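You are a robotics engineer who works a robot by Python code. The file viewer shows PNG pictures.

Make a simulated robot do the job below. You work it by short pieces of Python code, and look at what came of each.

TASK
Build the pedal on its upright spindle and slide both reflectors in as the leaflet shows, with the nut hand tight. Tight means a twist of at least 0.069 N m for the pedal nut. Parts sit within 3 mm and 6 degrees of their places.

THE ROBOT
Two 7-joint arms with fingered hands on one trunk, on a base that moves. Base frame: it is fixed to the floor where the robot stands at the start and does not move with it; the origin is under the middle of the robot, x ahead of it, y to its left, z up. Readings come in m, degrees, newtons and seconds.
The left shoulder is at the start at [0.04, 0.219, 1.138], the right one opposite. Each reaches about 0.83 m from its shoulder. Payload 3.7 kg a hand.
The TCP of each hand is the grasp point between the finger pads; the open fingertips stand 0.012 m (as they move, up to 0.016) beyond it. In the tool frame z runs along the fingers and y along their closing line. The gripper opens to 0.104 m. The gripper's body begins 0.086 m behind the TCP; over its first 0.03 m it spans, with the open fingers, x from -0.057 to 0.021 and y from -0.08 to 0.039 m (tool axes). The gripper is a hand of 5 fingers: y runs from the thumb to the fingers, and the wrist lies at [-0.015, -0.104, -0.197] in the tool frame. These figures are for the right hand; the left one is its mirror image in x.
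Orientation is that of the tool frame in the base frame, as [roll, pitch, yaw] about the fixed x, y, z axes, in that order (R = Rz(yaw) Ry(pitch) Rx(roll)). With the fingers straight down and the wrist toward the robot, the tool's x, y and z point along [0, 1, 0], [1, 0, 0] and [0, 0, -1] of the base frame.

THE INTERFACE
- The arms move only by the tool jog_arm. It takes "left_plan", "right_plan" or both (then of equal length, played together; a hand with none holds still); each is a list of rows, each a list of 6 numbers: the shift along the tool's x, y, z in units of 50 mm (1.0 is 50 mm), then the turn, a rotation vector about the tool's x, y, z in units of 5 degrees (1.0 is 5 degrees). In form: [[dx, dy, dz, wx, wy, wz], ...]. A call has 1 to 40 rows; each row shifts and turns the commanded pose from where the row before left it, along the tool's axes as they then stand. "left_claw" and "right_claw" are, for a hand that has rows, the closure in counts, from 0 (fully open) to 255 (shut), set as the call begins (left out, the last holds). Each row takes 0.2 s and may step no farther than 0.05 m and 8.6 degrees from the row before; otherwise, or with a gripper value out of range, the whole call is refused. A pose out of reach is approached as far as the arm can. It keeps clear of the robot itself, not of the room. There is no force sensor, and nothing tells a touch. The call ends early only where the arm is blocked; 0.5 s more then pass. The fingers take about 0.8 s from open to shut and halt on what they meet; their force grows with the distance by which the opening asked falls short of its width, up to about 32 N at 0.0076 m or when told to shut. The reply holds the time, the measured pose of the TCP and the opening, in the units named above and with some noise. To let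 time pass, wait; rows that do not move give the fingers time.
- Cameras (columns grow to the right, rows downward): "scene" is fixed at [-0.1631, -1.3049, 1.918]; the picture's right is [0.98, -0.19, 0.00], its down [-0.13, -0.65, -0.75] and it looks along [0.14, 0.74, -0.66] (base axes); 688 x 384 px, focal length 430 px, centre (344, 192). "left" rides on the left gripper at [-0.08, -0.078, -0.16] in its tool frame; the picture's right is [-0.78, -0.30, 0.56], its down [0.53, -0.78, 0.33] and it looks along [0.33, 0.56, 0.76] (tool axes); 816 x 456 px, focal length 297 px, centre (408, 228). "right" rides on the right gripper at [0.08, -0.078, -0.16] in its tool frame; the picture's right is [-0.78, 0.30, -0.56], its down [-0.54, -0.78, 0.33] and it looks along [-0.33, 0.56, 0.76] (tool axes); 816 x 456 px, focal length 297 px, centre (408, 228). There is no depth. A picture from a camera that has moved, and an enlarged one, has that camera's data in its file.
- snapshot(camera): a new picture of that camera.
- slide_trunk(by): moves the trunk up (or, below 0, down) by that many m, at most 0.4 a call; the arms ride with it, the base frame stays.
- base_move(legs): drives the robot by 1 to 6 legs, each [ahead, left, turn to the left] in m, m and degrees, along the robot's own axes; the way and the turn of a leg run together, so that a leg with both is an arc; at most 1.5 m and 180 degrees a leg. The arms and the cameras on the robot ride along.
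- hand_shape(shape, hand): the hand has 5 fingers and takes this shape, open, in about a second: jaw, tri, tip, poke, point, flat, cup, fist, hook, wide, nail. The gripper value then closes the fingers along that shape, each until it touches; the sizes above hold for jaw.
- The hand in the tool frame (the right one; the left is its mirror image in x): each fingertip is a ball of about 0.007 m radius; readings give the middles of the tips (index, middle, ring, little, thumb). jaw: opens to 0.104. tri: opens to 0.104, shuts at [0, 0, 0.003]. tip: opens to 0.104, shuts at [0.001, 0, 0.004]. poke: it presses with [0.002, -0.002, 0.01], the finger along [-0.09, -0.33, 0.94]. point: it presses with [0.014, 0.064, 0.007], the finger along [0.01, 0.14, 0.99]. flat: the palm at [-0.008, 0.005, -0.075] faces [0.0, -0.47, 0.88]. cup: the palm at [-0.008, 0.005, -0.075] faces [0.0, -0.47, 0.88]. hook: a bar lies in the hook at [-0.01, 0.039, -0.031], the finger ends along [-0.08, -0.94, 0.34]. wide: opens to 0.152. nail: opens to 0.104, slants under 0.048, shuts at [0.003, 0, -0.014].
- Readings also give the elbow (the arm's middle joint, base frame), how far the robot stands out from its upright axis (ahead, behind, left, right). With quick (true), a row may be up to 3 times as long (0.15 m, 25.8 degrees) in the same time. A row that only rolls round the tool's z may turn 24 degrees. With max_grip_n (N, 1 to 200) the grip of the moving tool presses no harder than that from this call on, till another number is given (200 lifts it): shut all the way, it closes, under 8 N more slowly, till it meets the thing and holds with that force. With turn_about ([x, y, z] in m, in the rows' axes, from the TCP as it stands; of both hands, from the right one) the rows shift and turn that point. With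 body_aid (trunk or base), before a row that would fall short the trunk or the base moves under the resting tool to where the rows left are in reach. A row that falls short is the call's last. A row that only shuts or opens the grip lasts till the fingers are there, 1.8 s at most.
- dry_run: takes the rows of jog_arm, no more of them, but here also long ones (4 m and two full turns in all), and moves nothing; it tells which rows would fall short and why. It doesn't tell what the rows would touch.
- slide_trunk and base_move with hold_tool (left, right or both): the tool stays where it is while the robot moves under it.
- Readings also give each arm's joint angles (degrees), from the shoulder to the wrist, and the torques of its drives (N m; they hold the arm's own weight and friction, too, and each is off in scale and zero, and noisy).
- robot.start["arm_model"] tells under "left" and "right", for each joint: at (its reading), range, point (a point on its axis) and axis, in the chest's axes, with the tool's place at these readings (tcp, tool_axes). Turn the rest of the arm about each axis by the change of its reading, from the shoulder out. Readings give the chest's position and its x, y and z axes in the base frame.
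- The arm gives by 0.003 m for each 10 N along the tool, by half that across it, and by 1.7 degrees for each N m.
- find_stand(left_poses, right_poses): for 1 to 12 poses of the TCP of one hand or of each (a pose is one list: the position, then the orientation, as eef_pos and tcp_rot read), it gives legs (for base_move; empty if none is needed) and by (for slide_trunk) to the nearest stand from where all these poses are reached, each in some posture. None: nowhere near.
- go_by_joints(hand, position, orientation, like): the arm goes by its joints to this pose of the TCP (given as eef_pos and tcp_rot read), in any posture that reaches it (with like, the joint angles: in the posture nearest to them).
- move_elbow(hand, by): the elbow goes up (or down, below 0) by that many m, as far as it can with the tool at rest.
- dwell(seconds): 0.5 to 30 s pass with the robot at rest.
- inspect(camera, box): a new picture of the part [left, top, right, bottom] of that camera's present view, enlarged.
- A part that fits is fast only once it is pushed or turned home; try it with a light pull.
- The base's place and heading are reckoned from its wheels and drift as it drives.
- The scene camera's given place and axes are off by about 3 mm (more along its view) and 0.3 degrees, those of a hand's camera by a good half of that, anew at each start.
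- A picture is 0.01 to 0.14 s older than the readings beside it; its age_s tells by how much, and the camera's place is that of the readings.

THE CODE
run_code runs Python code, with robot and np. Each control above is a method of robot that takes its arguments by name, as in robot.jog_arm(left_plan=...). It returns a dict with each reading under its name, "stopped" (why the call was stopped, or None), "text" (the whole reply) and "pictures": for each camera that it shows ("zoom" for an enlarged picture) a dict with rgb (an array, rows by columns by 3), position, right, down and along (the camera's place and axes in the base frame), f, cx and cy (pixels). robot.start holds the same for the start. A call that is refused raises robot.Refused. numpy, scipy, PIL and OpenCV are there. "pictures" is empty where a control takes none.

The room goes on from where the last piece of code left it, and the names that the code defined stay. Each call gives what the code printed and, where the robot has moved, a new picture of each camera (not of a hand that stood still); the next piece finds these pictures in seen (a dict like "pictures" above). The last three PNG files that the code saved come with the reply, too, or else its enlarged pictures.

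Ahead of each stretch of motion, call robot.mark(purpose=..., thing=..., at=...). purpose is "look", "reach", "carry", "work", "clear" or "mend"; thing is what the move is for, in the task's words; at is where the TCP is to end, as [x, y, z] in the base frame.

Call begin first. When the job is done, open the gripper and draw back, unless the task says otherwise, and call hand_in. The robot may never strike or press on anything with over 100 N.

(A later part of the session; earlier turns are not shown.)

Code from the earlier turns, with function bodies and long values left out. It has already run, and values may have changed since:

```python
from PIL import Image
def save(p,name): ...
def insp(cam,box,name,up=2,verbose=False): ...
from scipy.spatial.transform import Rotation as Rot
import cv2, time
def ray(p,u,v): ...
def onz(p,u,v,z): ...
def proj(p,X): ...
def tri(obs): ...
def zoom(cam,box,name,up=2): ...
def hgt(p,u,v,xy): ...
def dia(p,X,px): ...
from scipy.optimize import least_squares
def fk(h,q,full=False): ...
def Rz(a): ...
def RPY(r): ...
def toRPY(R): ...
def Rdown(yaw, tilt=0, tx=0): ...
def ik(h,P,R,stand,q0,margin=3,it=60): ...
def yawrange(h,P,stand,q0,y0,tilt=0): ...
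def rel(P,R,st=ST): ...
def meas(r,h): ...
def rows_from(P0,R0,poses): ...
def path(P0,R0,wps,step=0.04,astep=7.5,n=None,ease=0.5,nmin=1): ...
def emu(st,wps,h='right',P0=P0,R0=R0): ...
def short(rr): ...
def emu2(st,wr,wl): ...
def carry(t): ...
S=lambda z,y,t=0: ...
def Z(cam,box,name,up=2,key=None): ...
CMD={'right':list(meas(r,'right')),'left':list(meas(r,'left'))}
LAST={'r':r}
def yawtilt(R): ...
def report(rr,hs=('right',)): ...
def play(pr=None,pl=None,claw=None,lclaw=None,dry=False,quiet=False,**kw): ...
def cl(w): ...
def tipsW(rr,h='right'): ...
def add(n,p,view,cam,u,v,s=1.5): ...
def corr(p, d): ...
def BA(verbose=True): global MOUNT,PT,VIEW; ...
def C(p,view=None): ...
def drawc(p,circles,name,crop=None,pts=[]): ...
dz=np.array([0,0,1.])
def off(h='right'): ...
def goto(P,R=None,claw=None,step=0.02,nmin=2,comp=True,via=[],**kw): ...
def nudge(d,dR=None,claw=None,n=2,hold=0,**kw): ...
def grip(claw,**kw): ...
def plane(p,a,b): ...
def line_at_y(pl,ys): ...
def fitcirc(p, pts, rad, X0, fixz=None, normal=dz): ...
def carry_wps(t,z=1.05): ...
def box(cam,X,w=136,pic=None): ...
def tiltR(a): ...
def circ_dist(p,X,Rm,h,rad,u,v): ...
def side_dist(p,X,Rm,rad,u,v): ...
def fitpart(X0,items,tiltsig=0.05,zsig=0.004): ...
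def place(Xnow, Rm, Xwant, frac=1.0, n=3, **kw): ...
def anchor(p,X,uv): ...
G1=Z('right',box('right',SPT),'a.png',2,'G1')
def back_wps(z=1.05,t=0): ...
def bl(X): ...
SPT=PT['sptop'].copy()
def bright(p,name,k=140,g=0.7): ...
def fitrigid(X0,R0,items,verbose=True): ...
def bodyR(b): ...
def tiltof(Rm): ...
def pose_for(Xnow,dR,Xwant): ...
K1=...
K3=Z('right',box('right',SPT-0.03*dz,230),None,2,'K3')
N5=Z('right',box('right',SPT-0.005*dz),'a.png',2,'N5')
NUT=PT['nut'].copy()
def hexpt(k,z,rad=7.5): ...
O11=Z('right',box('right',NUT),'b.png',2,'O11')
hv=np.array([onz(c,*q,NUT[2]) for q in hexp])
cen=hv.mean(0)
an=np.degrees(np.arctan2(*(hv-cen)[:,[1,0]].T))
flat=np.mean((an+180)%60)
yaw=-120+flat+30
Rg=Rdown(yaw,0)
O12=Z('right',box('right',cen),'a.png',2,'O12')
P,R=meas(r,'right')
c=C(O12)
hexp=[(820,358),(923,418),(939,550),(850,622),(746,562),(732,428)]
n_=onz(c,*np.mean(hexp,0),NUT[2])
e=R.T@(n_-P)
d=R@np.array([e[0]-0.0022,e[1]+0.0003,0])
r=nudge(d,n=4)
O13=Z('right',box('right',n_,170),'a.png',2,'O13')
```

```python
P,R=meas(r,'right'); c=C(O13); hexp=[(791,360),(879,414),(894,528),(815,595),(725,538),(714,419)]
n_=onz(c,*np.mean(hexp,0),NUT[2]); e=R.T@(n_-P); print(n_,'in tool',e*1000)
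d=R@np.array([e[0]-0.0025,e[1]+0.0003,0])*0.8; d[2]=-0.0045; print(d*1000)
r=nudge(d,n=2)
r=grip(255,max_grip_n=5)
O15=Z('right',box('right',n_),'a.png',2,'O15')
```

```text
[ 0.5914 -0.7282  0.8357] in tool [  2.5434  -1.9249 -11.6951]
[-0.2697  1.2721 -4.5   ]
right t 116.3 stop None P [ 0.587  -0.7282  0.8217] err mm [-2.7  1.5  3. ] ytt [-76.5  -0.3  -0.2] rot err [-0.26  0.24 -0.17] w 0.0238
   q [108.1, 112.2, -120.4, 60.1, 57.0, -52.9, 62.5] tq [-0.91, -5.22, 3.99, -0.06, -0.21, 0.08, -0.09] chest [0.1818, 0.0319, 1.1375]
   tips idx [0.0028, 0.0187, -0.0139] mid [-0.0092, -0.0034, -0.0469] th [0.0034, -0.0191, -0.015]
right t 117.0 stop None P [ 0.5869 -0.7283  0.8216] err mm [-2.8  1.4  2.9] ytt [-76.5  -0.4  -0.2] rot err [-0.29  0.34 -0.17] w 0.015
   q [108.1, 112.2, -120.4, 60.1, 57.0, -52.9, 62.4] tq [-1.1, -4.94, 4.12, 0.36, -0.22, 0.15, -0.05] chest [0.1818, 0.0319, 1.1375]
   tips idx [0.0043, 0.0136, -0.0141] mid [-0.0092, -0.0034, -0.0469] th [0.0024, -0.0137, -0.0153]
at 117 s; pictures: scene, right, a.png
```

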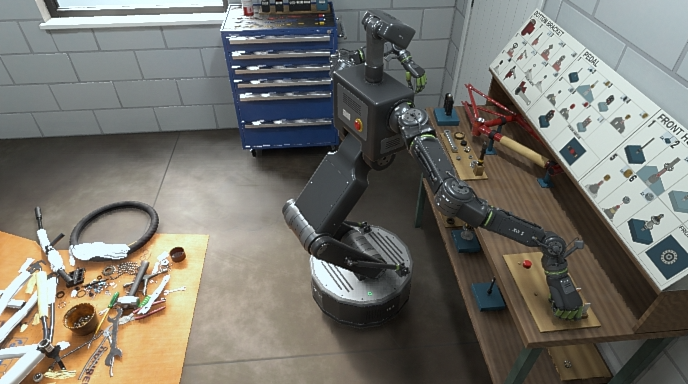

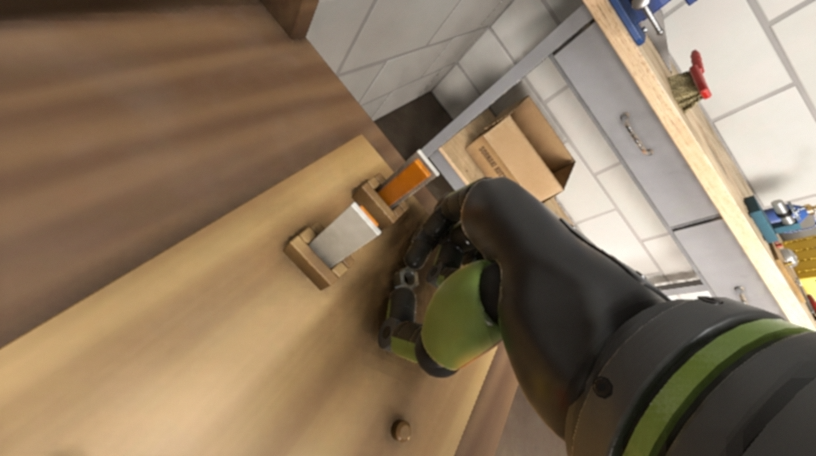

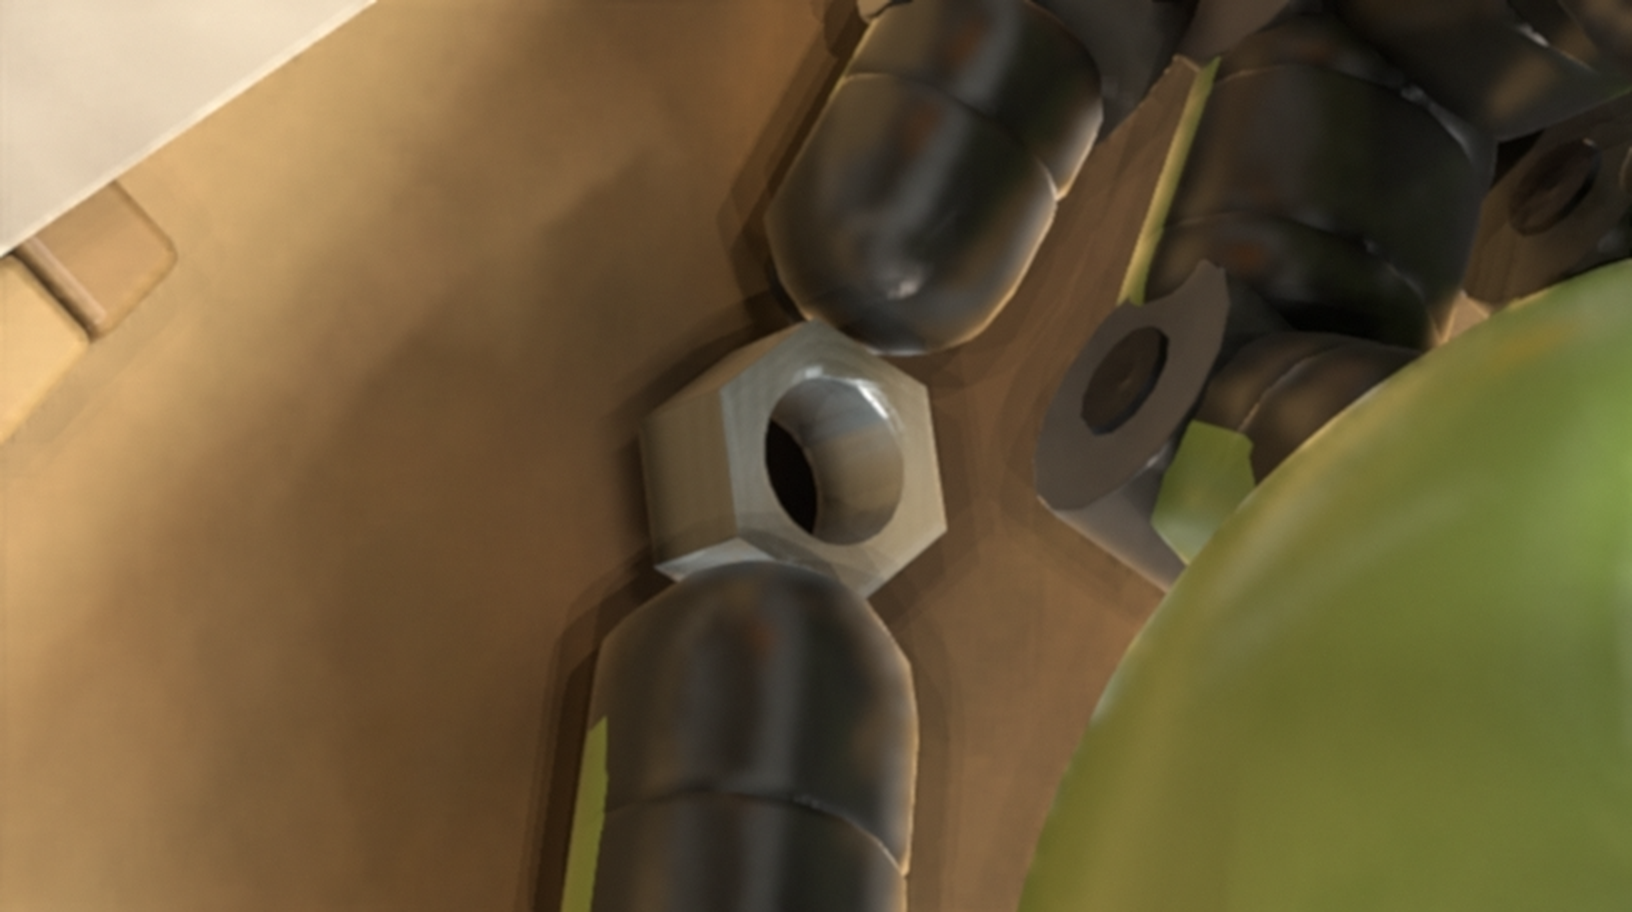

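```python
robot.mark(purpose='carry',thing='pedal nut',at=[0.643,0.335,0.95])
P,R=CMD['right']
r=play([(P+dz*z,R) for z in (0.001,0.003,0.006,0.011,0.018)]+[(P+dz*0.018,R)])
O16=Z('right',box('right',n_+0.016*dz),'a.png',2,'O16')
```

```text
right t 118.7 stop None P [ 0.5881 -0.7295  0.8365] err mm [-1.6  0.2 -0.2] ytt [-76.5  -0.5   0.1] rot err [-0.02  0.51 -0.17] w 0.007
   q [106.6, 112.6, -116.2, 61.0, 56.8, -55.4, 60.9] tq [-1.41, -4.78, 5.6, 0.14, -0.6, 0.37, -0.01] chest [0.1822, 0.0315, 1.1375]
   tips idx [0.0046, 0.0094, -0.0128] mid [-0.0081, -0.004, -0.0562] th [0.0027, -0.014, -0.0146]
at 119 s; pictures: scene, right, a.png
```

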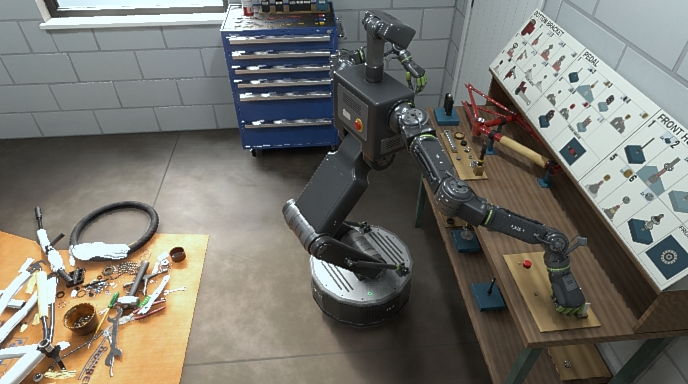

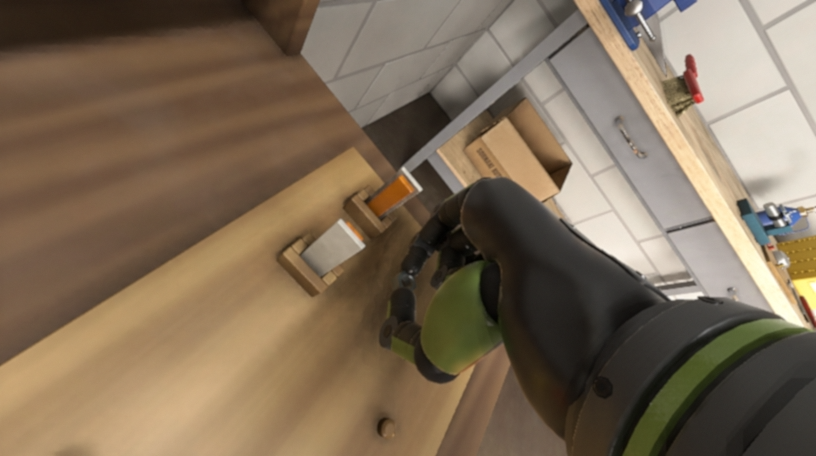

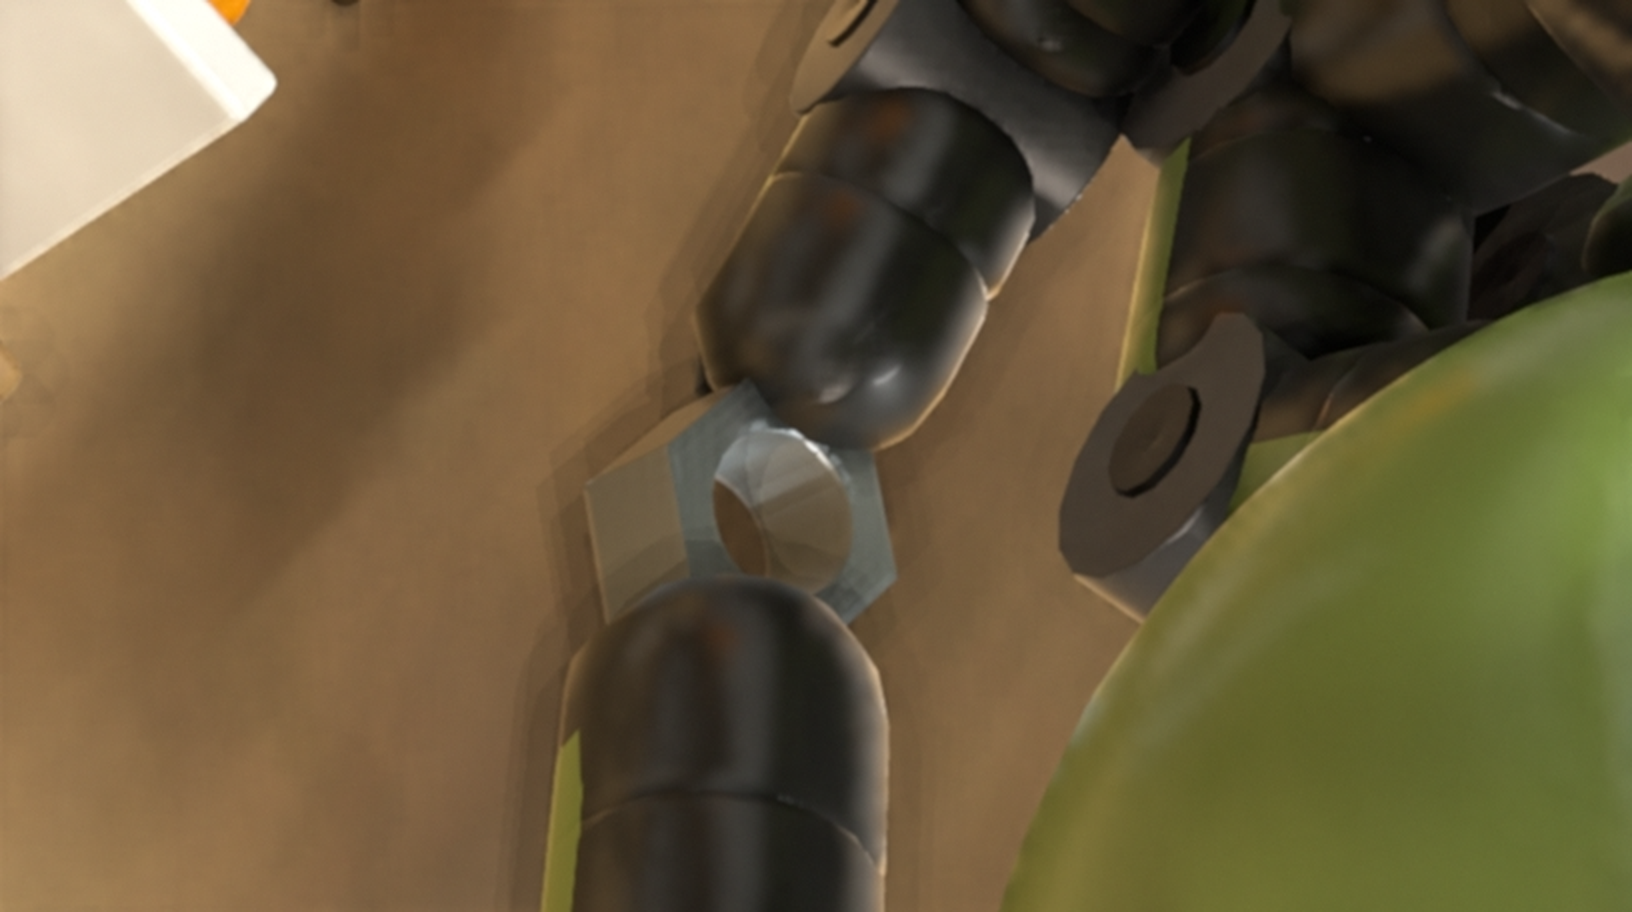

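```python
P,R=meas(r,'right'); c=C(O16)
# corners: k=0 is the corner on the tool's +x side
pts=[(hexpt(0,4),(667,445)),(hexpt(0,-4),(586,486)),(hexpt(-1,4),(749,380)),(hexpt(3,4),(897,578)),(hexpt(1,-4),(608,622))]
R0=Rz(yawtilt(R)[0]+90)
X,Rm=fitrigid(P+0.010*dz,R0,[(c,'m',pts),(c,'c',0.004,0.0039,[(712,495),(730,440),(770,428),(830,462),(852,525),(825,590)])])
print('centre tool',R.T@(X-P)*1000,'axis tool',R.T@Rm[:,2],'corner bearing',np.degrees(np.arctan2(Rm[1,0],Rm[0,0]))-yawtilt(R)[0])
HN=R.T@(X-0.004*Rm[:,2]-P)
Rs=Rdown(115,0); hov=SPT+0.010*dz-Rs@HN; print(hov)
w=[((0.59,-0.72,0.905),Rdown(-74)),((0.615,-0.58,0.965),Rdown(-52)),((0.675,-0.32,1.03),Rdown(-15)),((0.69,-0.10,1.045),Rdown(20)),((0.67,0.1,1.04),Rdown(62)),(hov+[0.004,-0.05,0.035],Rdown(105)),(hov,Rs)]
pr=path(*CMD['right'],w,step=0.04,astep=7); print(len(pr))
play(pr+[(hov-0.012*dz,Rs)]+[(hov-0.02*dz,Rdown(y)) for y in (60,0,-10,60,125,60,0)],dry=True)
```

```text
res [ -5.5  -1.3   0.1  -1.6   8.1 -11.1   2.   -1.6   0.1   5.1   4.   11.4   8.5   5.6   5.9  13. ]
centre tool [  3.1553  -1.6026 -10.0591] axis tool [ 0.0545  0.0333 -0.998 ] corner bearing 90.34605025163447
[0.6452 0.3376 0.96  ]
33
Traceback (most recent call last):
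  File "code70", line 12, in <module>
    play(pr+[(hov-0.012*dz,Rs)]+[(hov-0.02*dz,Rdown(y)) for y in (60,0,-10,60,125,60,0)],dry=True)
    ~~~~^^^^^^^^^^^^^^^^^^^^^^^^^^^^^^^^^^^^^^^^^^^^^^^^^^^^^^^^^^^^^^^^^^^^^^^^^^^^^^^^^^^^^^^^^^
  File "code19", line 17, in play
    rr=robot.dry_run(**a); t=' | '.join(l for l in rr['text'].split('\n') if 'fingertips' not in l); print('dry:',t); return 'every row is in reach' in t
Refused: the rows must be a list of 1 to 40 entries
at 119 s; pictures: none, as the robot has not moved
```

```python
ok=play(pr[1::2]+[(hov-0.012*dz,Rs)]+[(hov-0.02*dz,Rdown(y)) for y in (60,0,-10,60,125,60,0)],dry=True)
if ok:
    r=play(pr)
    Q1=Z('right',box('right',SPT+0.008*dz),'a.png',2,'Q1')
    Q2=Z('left',box('left',SPT+0.005*dz),'b.png',2,'Q2')
```

```text
dry: every row is in reach
right t 125.9 stop None P [0.6442 0.3397 0.9595] err mm [-1.   2.1 -0.5] ytt [115.2   0.2   0.1] rot err [-0.18  0.14  0.2 ] w 0.0082
   q [86.5, -2.1, -76.6, 47.8, 105.2, -71.9, -48.1] tq [17.15, 0.11, 5.25, 1.76, 0.57, 0.6, -0.06] chest [0.1822, 0.0352, 1.1382]
   tips idx [0.0039, 0.0079, -0.0136] mid [-0.0083, -0.0032, -0.0563] th [0.0028, -0.0162, -0.0148]
at 126 s; pictures: scene, right, a.png, b.png
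```

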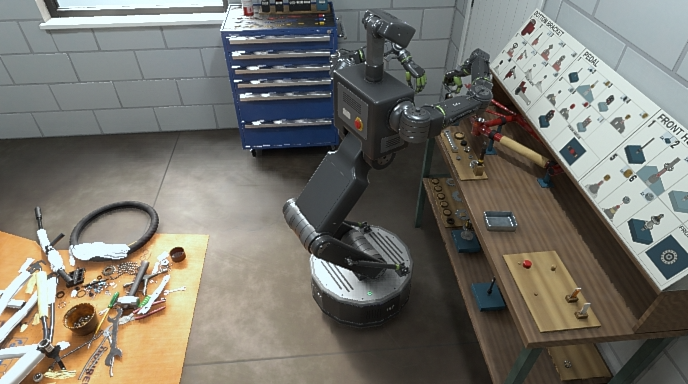

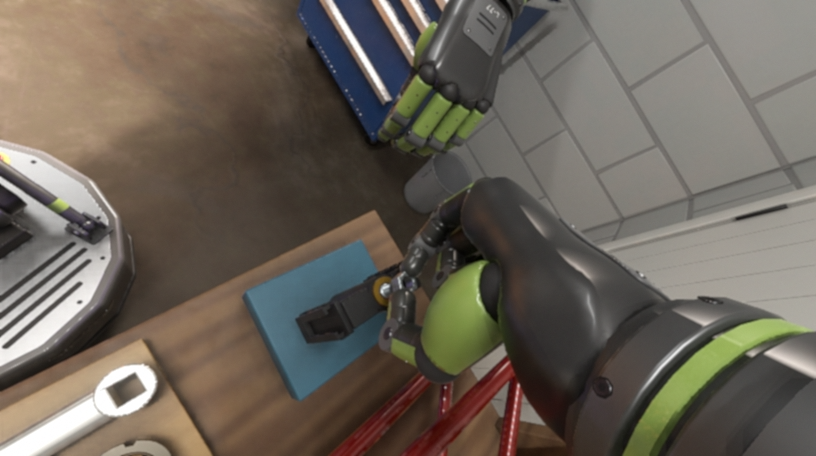

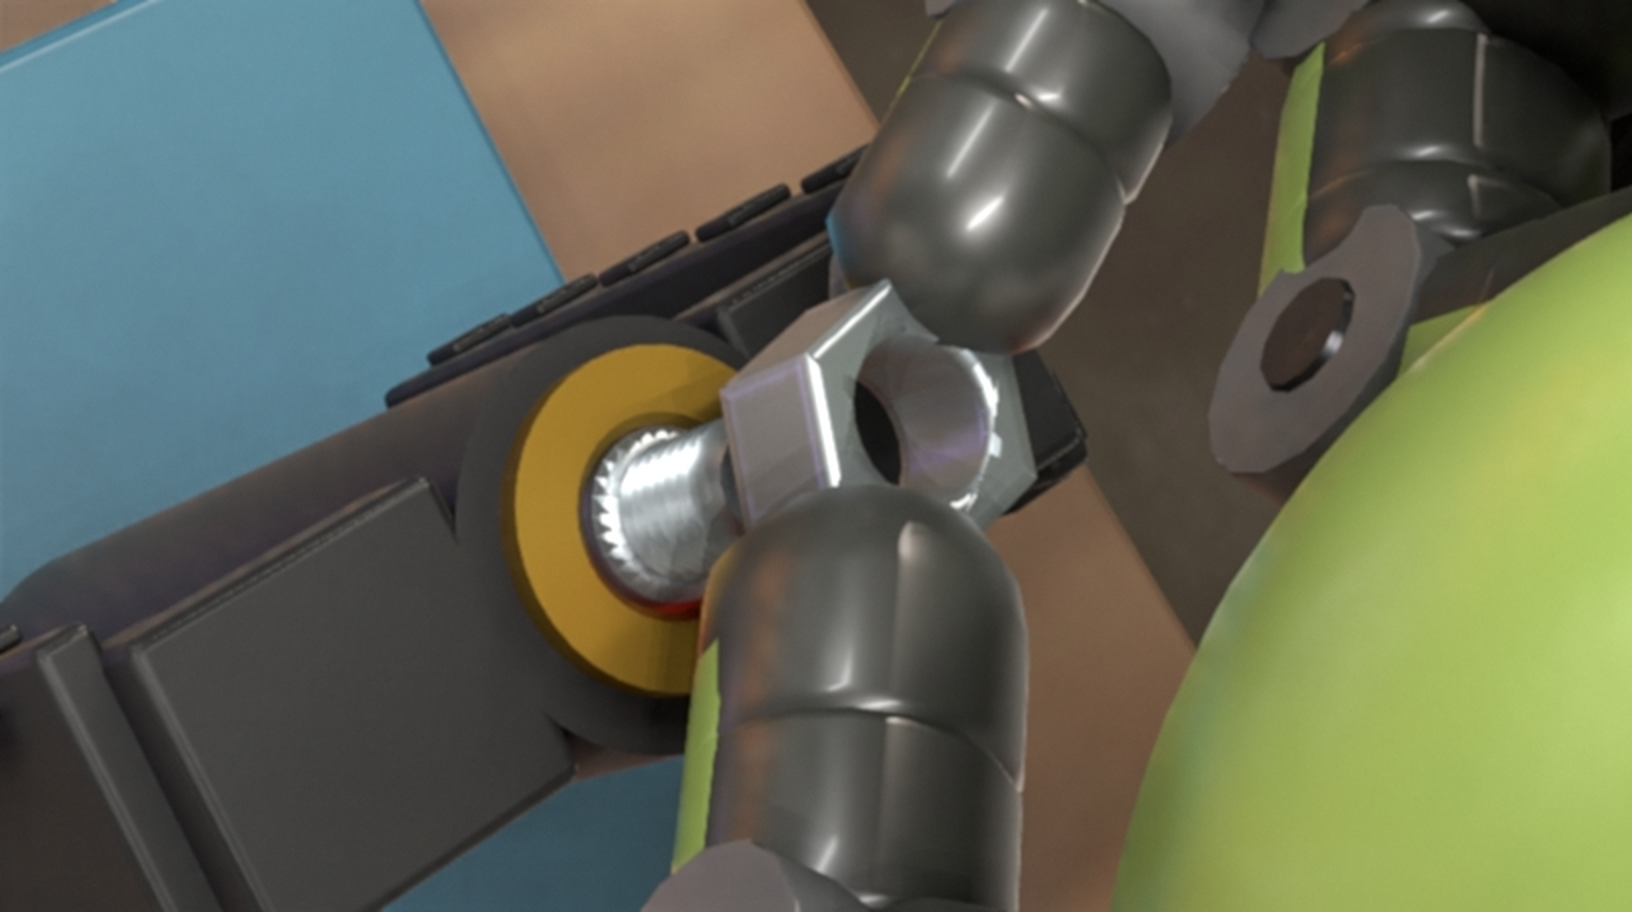

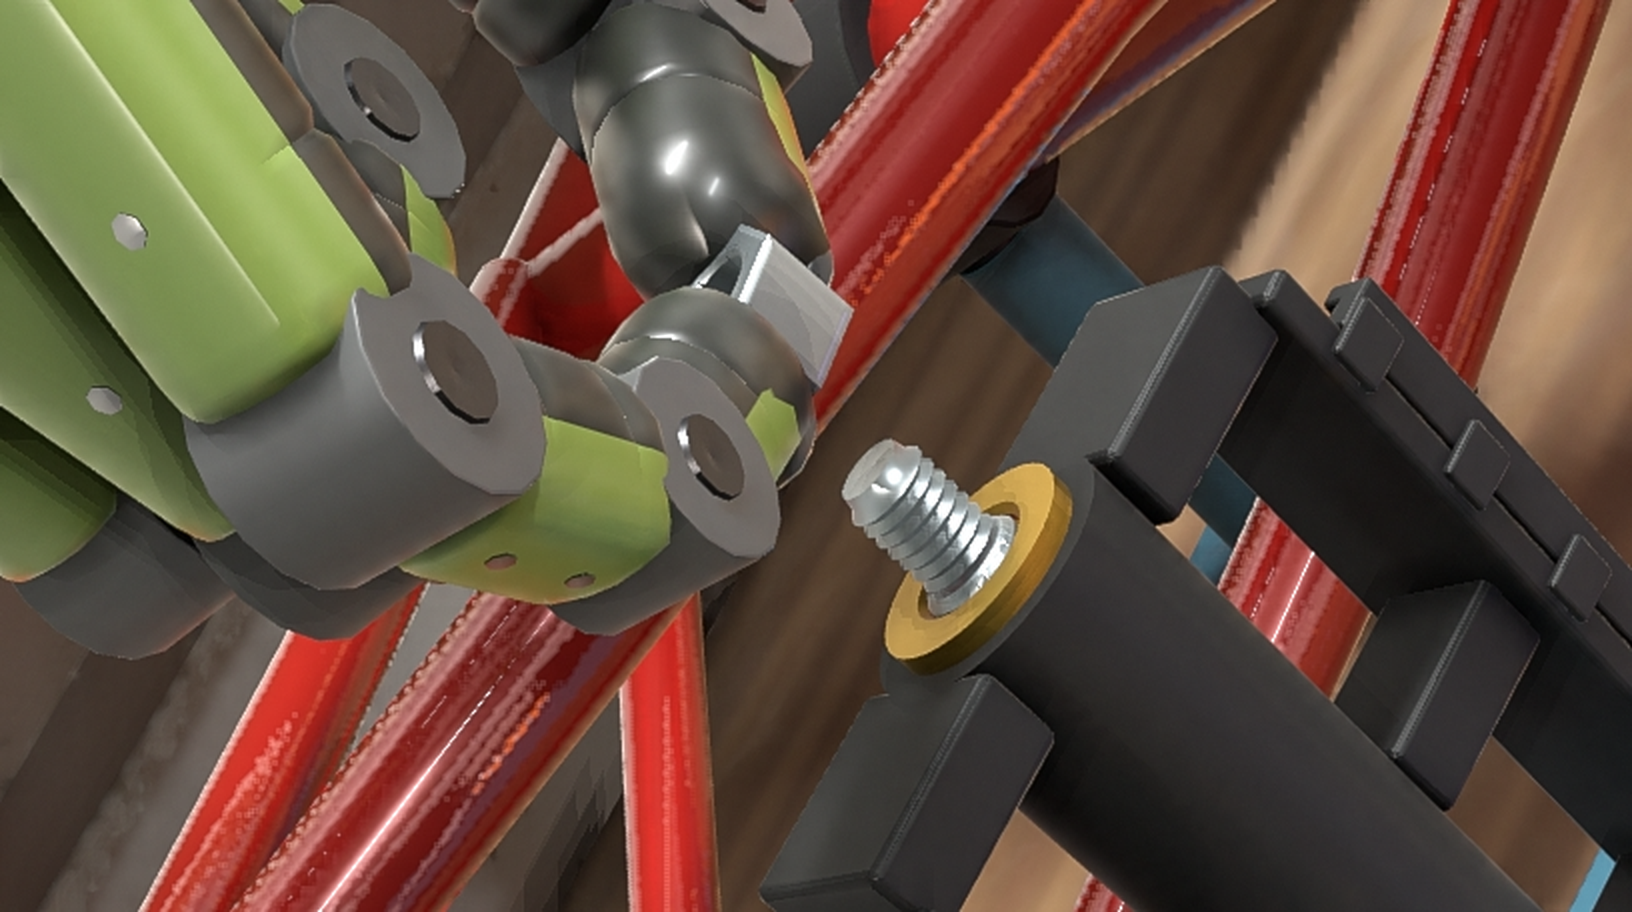

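```python
c5=anchor(C(N5),SPT,(869,437))
Xf,_,_=fitpart(SPT-0.0103*dz,[(c5,'c',0,0.0099,[(621,460),(640,378),(690,328),(745,319),(800,338),(897,520),(885,590),(840,643),(775,656),(715,630),(655,560)])],tiltsig=0.003); print('flange',(Xf-SPT)*1000)
Xs,_,_=fitpart(SPT-0.0113*dz,[(c5,'c',0,0.005,[(685,475),(695,430),(720,405),(695,525),(730,562),(770,573)])],tiltsig=0.003,zsig=0.0005); print('shoulder',(Xs-SPT)*1000)
FL=Xf.copy()
def anchor_circ(p,X,rad,pts):
    def f(x):
        q=dict(p); q['position']=np.array(p['position'])+x[0]*np.array(p['right'])+x[1]*np.array(p['down'])
        return [circ_dist(q,X,np.eye(3),0,rad,*uv) for uv in pts]
    s=least_squares(f,[0,0],x_scale=0.001); q=dict(p); q['position']=np.array(p['position'])+s.x[0]*np.array(p['right'])+s.x[1]*np.array(p['down']); print('anchor',s.x*1000,np.round(s.fun,1)); return q
cR=anchor_circ(C(Q1),FL,0.0099,[(514,500),(528,425),(575,365),(640,345),(705,355),(530,580),(580,655),(660,694)])
cL=anchor(C(Q2),SPT,(868,468))
ptsR=[(hexpt(0,4),(808,355)),(hexpt(0,-4),(722,388)),(hexpt(-1,4),(888,280)),(hexpt(3,4),(1036,477)),(hexpt(-1,-4),(808,310))]
ptsL=[(hexpt(0,4),(768,234)),(hexpt(0,-4),(853,312)),(hexpt(-1,-4),(822,388)),(hexpt(1,4),(742,225))]
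X,Rm=fitrigid(SPT+0.014*dz,Rz(205),[(cR,'m',ptsR),(cL,'m',ptsL)])
Xb=X-0.004*Rm[:,2]; print('bottom-tip',(Xb-SPT)*1000,'axis',Rm[:,2],'bearing',np.degrees(np.arctan2(Rm[1,0],Rm[0,0])))
def drawnut(p,X,Rm,name,crop,extra=[]):
    q=dict(p); im=np.ascontiguousarray(p['rgb']).copy()
    for k in range(6):
        for a,b in ((hexpt(k,4),hexpt(k+1,4)),(hexpt(k,-4),hexpt(k+1,-4)),(hexpt(k,4),hexpt(k,-4))):
            u=[tuple(int(x*16) for x in proj(p,X+Rm@np.array(m)/1000)) for m in (a,b)]; cv2.line(im,u[0],u[1],(255,0,255),1,cv2.LINE_AA,4)
    q['rgb']=im; drawc(q,extra,name,crop)
ex=[(SPT,0.003),(FL,0.0099),(Xs,0.005)]
drawnut(cR,X,Rm,'a.png',[480,200,1150,750],ex); drawnut(cL,X,Rm,'b.png',[600,150,1150,720],ex)
```

```text
anchor shift mm [-1.01 -0.39 -0.41]
fit res [ 2.3  2.   1.7 -0.5 -2.4 -2.8  1.3  3.1  1.6 -2.6 -5.1]
flange [-0.2018 -0.0478 -9.8947]
fit res [-1.8 -0.3  2.2  1.2  0.2  1.1]
shoulder [ -0.0242  -0.0934 -11.173 ]
anchor [-1.8804  1.5194] [-1.   1.8  2.8 -2.1 -2.1 -2.5 -0.7  0.7]
anchor shift mm [ 0.1   0.77 -1.25]
res [-4.   0.6 -3.5  1.8  5.  -6.6 -0.7  1.  -1.  -0.7 -0.2  1.  -0.4  0.1 -3.8  0.6 -3.8  0.4]
bottom-tip [-0.8577 -0.56    8.9179] axis [0.0081 0.0346 0.9994] bearing -151.23992435359028
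at 126 s; pictures: a.png, b.png
```

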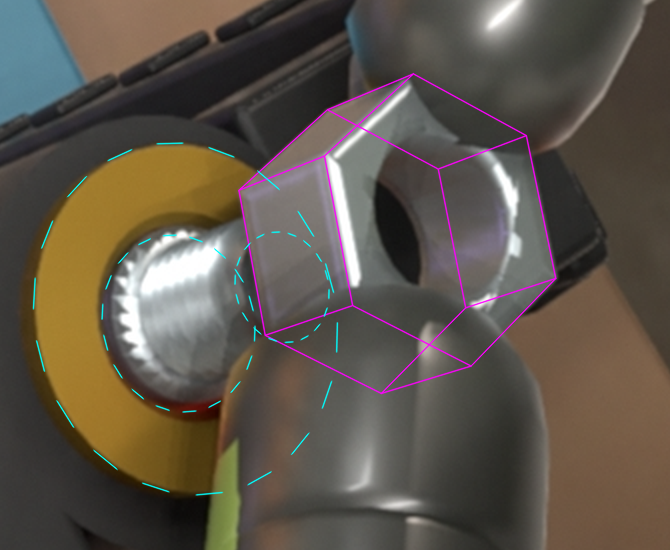

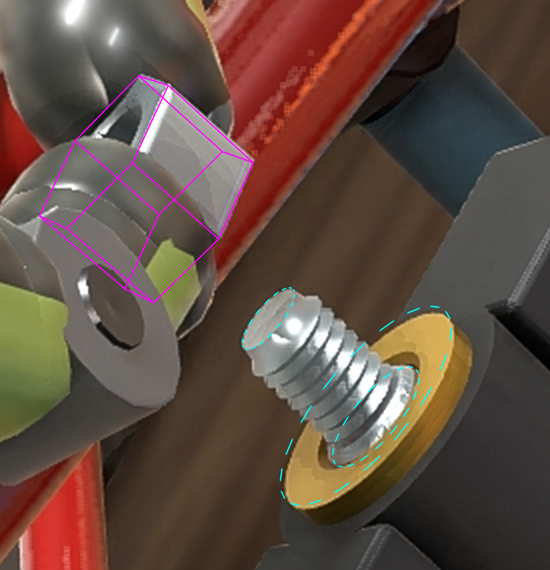

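```python
Q3=Z('right',[230,225,420,410],'a.png',2,'Q3')
add('sptop',N5,'N5','right',869,437); add('sptop',K1,'K1','right',967,407); add('sptop',K3,'K3','right',973,405); add('sptop',G1,'G1','right',805,484)
add('blk1',K1,'K1','right',203,40,2); add('blk1',K3,'K3','right',192,29,2); add('blk1',G1,'G1','right',301,200,3)
print([proj(C(Q3),PT[k]) for k in ('blk1','blk2','blk3','blk4')])
```

```text
[array([1197.6079,  483.3134]), array([683.6764, 877.7785]), array([415.9089, 335.179 ]), array([983.5168,  77.1507])]
at 126 s; pictures: a.png
```

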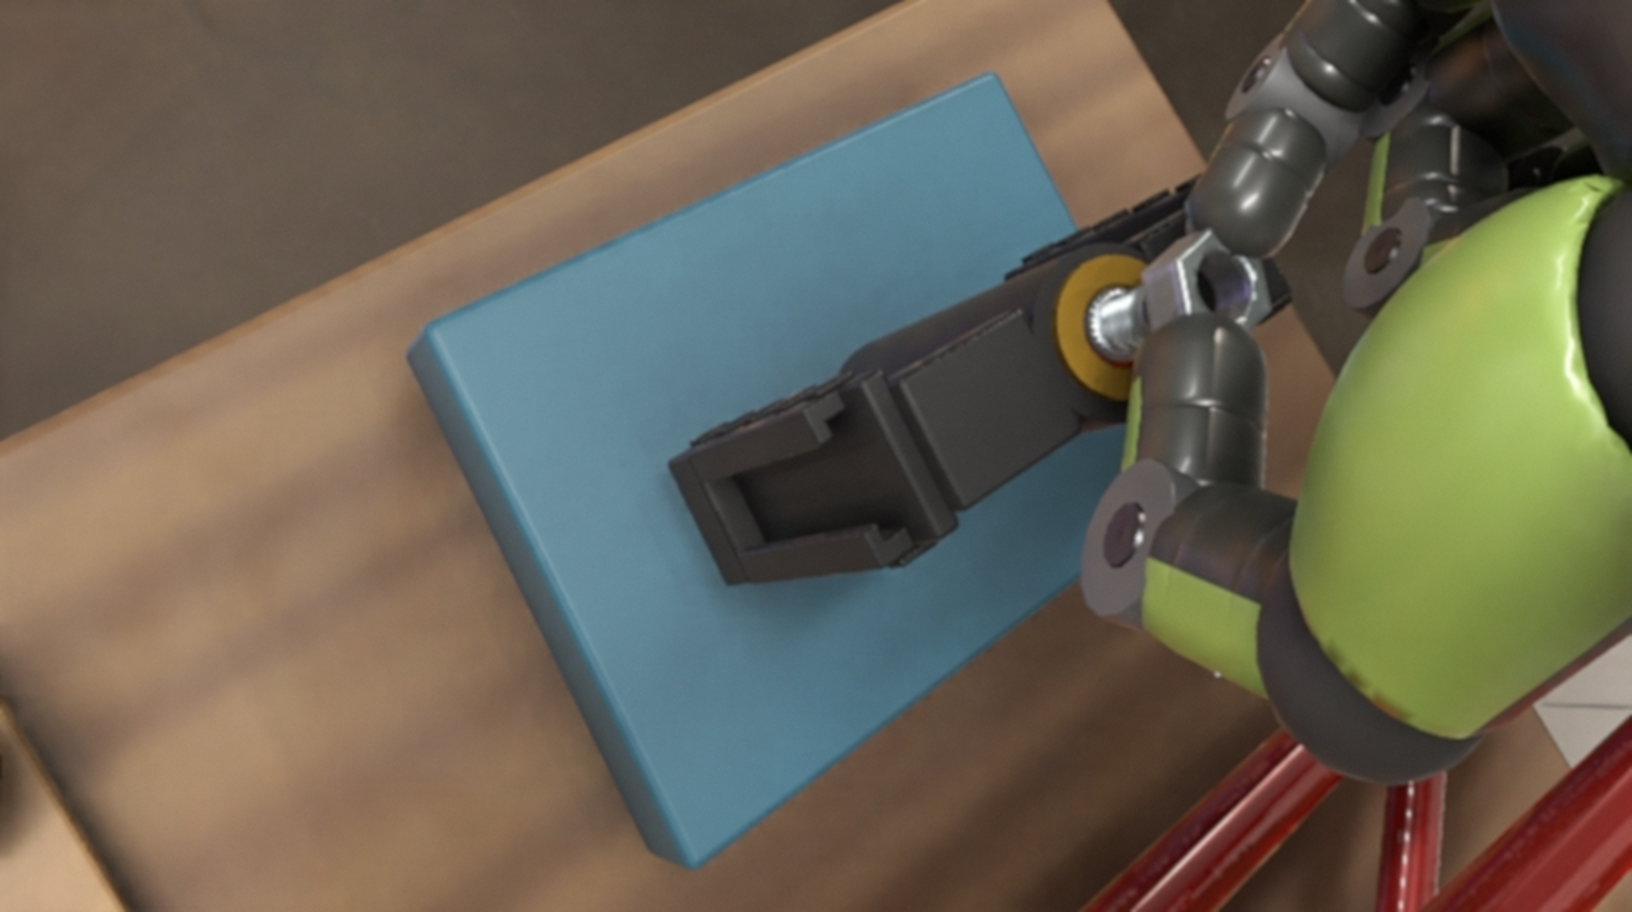

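```python
cR=anchor_circ(C(Q1),Xs,0.005,[(592,505),(605,455),(652,427),(605,560),(640,595),(672,603)])
add('sptop',Q1,'Q','right',*proj(cR,SPT),3)
for n,uv in {'blk4':(992,71),'blk3':(428,325),'blk2':(694,869)}.items(): add(n,Q3,'Q','right',*uv,2)
SPT_old=SPT.copy()
BA(False); print('sptop',PT['sptop'],'collar',PT['collar']); 
for k in MOUNT: print(k,np.round(MOUNT[k][:3]*1000,2),np.round(np.degrees(MOUNT[k][3:]),2))
for k in VIEW: print(k,np.round(VIEW[k][:3]*1000,2),np.round(np.degrees(VIEW[k][3:]),2))
dS=PT['sptop']-SPT; SPT=PT['sptop'].copy(); FL=FL+dS; Xs=Xs+dS; COL=PT['collar'].copy()
cR0=C(Q1); cR=anchor_circ(cR0,Xs,0.005,[(592,505),(605,455),(652,427),(605,560),(640,595),(672,603)]); cL=anchor(C(Q2),SPT,(868,468))
X,Rm=fitrigid(SPT+0.014*dz,Rz(205),[(cR,'m',ptsR),(cL,'m',ptsL)])
Xb=X-0.004*Rm[:,2]; print('bottom-tip',(Xb-SPT)*1000,'axis',Rm[:,2])
P,R=meas(r,'right'); Ptrue=P+(cR['position']-cR0['position']); HN=R.T@(Xb-Ptrue); print('nut bottom in tool',HN*1000,'true-read',(Ptrue-P)*1000)
```

```text
anchor [-2.3962  2.0032] [-1.3  1.3 -0.3 -0.   0.5  0. ]
sptop [0.6431 0.3364 0.9563] collar [0.6429 0.3363 0.862 ]
right [ 0.13 -2.03 -2.52] [-0.06 -0.01  0.12]
left [-1.2   1.22  3.02] [ 0.   -0.03 -0.03]
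scene [ 5.    5.59 -2.06] [ 0.06 -0.27 -0.09]
A [-0.23 -0.04 -0.23] [-0.03 -0.03  0.04]
B [ 0.89  0.39 -0.03] [-0.03  0.04 -0.06]
C [-0.13 -0.31  0.19] [ 0.01 -0.01  0.02]
E [-0.12 -0.16 -0.07] [ 0.01 -0.    0.04]
G1 [-0.62 -0.66  0.05] [ 0.07 -0.05  0.02]
H [ 0.51 -1.01  0.15] [0.06 0.09 0.02]
K1 [ 0.78  0.05 -0.19] [-0.    0.03 -0.01]
K3 [0.64 0.34 0.08] [-0.03  0.05 -0.01]
L1 [-0.43 -0.03  0.15] [ 0.01 -0.06  0.01]
L2 [ 0.18  0.03 -0.38] [ 0.01  0.03 -0.01]
L3 [0.1  0.15 0.61] [-0.02  0.02 -0.01]
M [-0.7   0.47 -0.24] [-0.02 -0.06 -0.01]
N5 [-0.62  0.15 -0.04] [-0.01 -0.04  0.01]
O [-0.13  0.03 -0.01] [-0.   -0.01  0.  ]
Q [-0.61  0.53  0.03] [-0.04 -0.04 -0.03]
anchor [-0.7631  0.668 ] [-1.3  1.4 -0.1 -0.1  0.6  0.2]
anchor shift mm [ 0.45  1.09 -0.99]
res [-0.   0.9 -0.9  1.8  7.8 -6.1  1.   1.   0.6 -0.5  3.1  0.2  3.8 -1.3  1.1 -0.2 -0.7  0. ]
bottom-tip [-0.6989 -1.0121  8.5244] axis [0.016  0.0428 0.999 ]
nut bottom in tool [ 3.2089 -2.3917 -5.9424] true-read [ 0.0963 -0.7764 -0.6453]
at 126 s; pictures: none, as the robot has not moved
```

```python
dR=Rot.from_rotvec(-0.8*Rot.from_matrix(tiltof(Rm)).as_rotvec()).as_matrix()
P1,R1=pose_for(Xb+(P-Ptrue),dR,SPT+0.0008*dz+(P-Ptrue))
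r=play(path(*CMD['right'],[(P1,R1)],n=4))
Q4=Z('right',box('right',SPT+0.002*dz),'a.png',2,'Q4')
Q5=Z('left',box('left',SPT+0.005*dz),'b.png',2,'Q5')
```

```text
right t 128.0 stop None P [0.645  0.3384 0.9514] err mm [-1.  -0.4 -1.1] ytt [115.23  -1.4   -1.3 ] rot err [-0.19  0.01  0.21] w 0.0082
   q [86.8, 0.2, -80.5, 51.3, 108.3, -67.3, -48.7] tq [17.23, 0.2, 5.77, 0.79, 0.4, 0.54, -0.01] chest [0.1823, 0.0352, 1.1383]
   tips idx [0.0039, 0.0079, -0.0136] mid [-0.0083, -0.0032, -0.0563] th [0.0028, -0.0162, -0.0148]
at 128 s; pictures: scene, right, a.png, b.png
```

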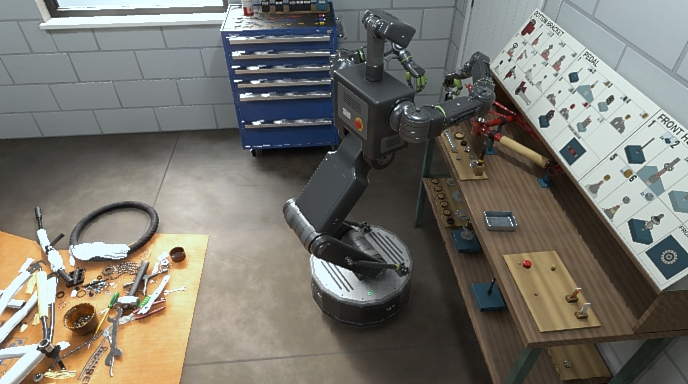

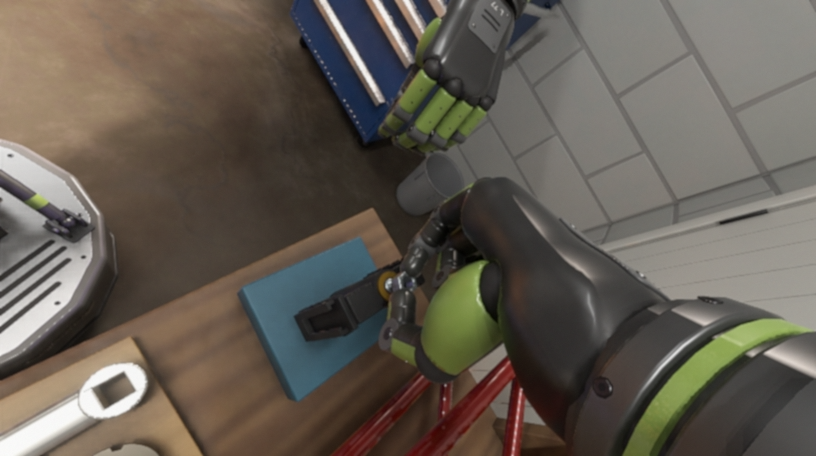

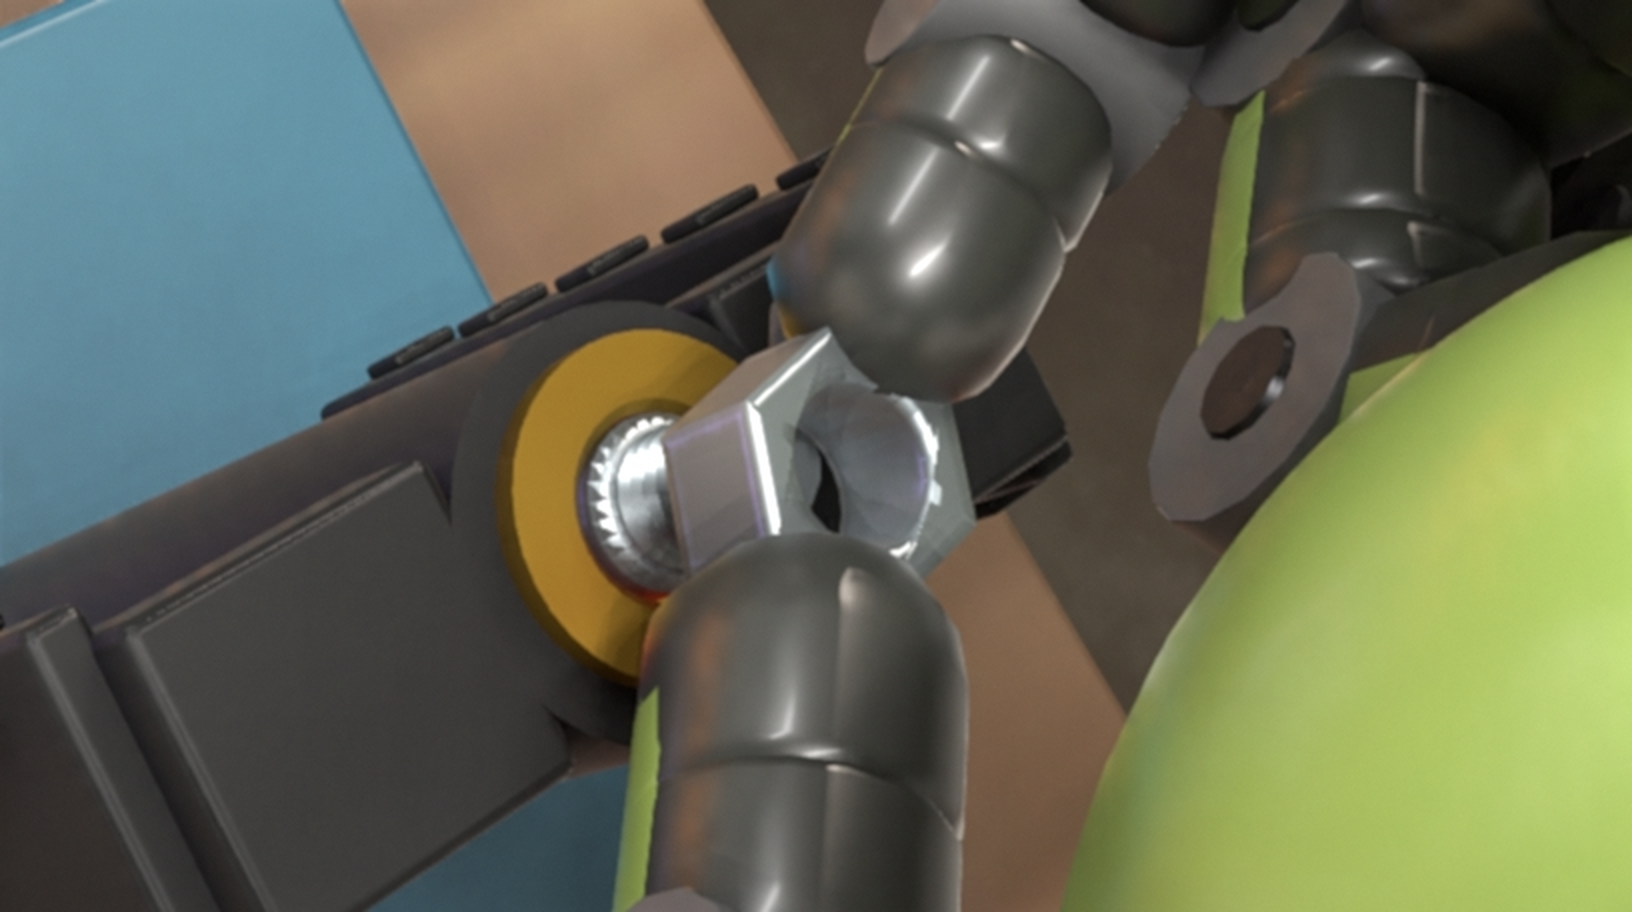

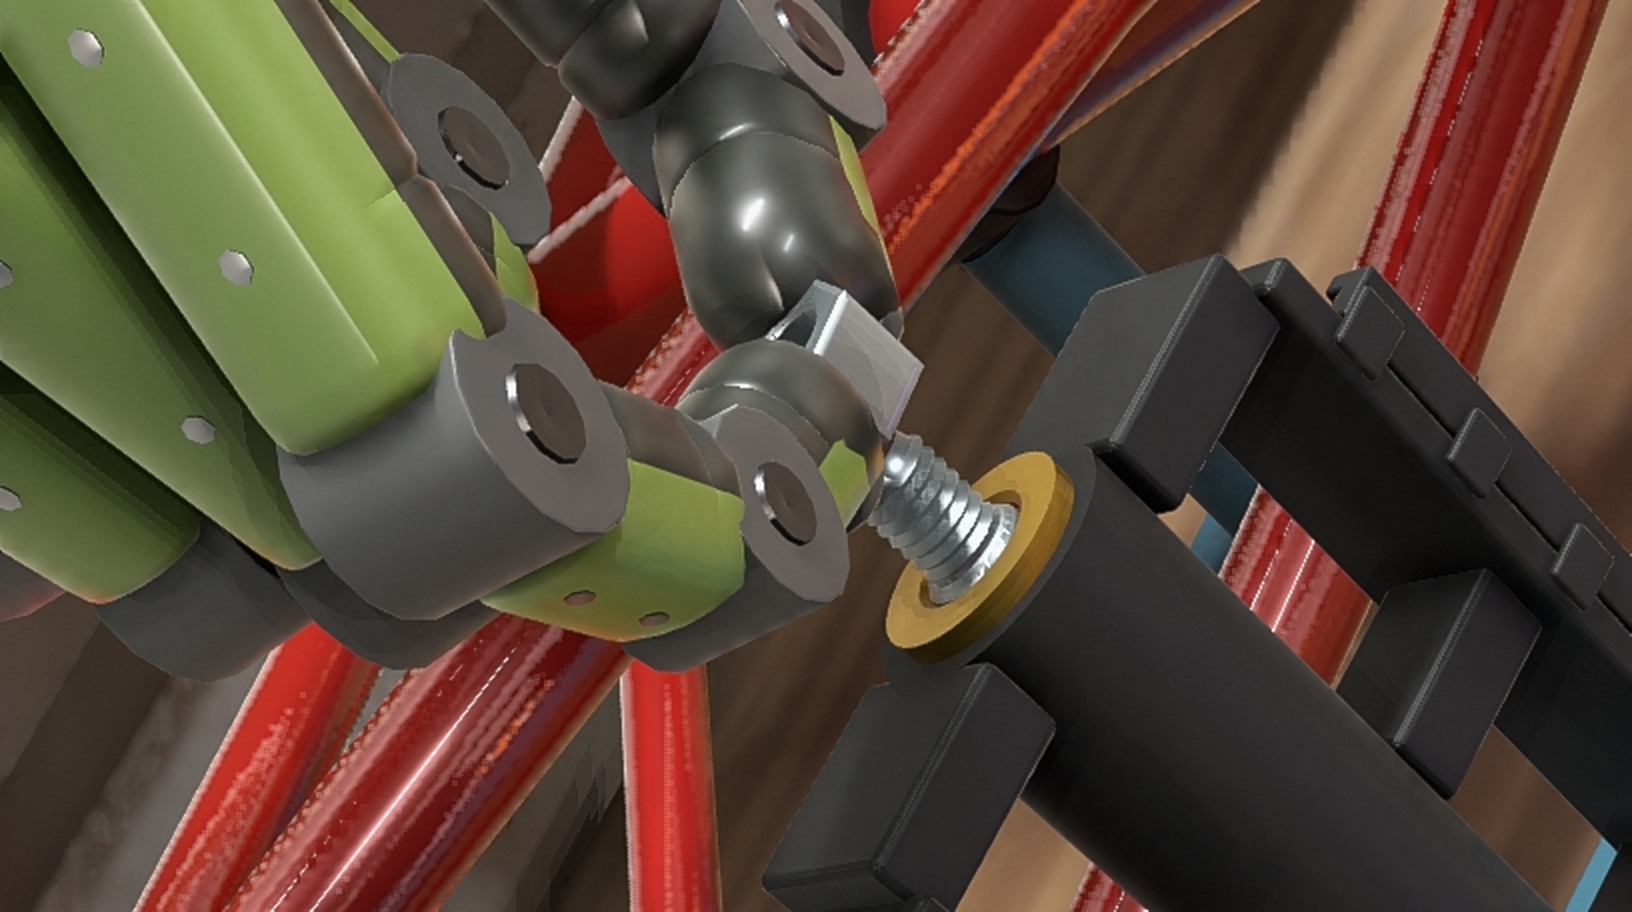

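```python
cR0=C(Q4); cR=anchor_circ(cR0,Xs,0.005,[(587,495),(600,443),(650,414),(600,548),(630,583),(662,596)]); cL=anchor(C(Q5),SPT,(870.5,457))
ptsR=[(hexpt(0,4),(749,402)),(hexpt(0,-4),(662,435)),(hexpt(-1,4),(829,327)),(hexpt(3,4),(976,524)),(hexpt(-1,-4),(748,357))]
ptsL=[(hexpt(0,4),(841,290)),(hexpt(0,-4),(923,366)),(hexpt(-1,-4),(891,441)),(hexpt(1,4),(816,280))]
X,Rm=fitrigid(SPT+0.005*dz,Rz(207),[(cR,'m',ptsR),(cL,'m',ptsL)])
Xb=X-0.004*Rm[:,2]; print('bottom-tip',(Xb-SPT)*1000,'axis',Rm[:,2])
ex=[(SPT,0.003),(Xs,0.005),(Xb,0.0042,Rm),(X+0.004*Rm[:,2],0.0042,Rm)]
drawnut(cR,X,Rm,'a.png',[480,250,1050,700],ex); drawnut(cL,X,Rm,'b.png',[700,220,1150,680],ex)
for n in ('a.png','b.png'):
    im=Image.open(n); im.resize((im.width*2,im.height*2),Image.LANCZOS).save(n)
```

```text
anchor [0.9938 1.1745] [-1.1  1.1  0.9 -0.4  0.6  1.2]
anchor shift mm [ 0.42  0.92 -0.74]
res [ 0.8  0.5 -0.7  2.   8.1 -6.5  2.2  1.6  0.3 -0.4  5.8 -0.1  4.4 -0.4  2.4 -1.4  0.1  0.1]
bottom-tip [ 0.8728 -2.2782  1.2599] axis [0.0034 0.019  0.9998]
at 128 s; pictures: a.png, b.png
```

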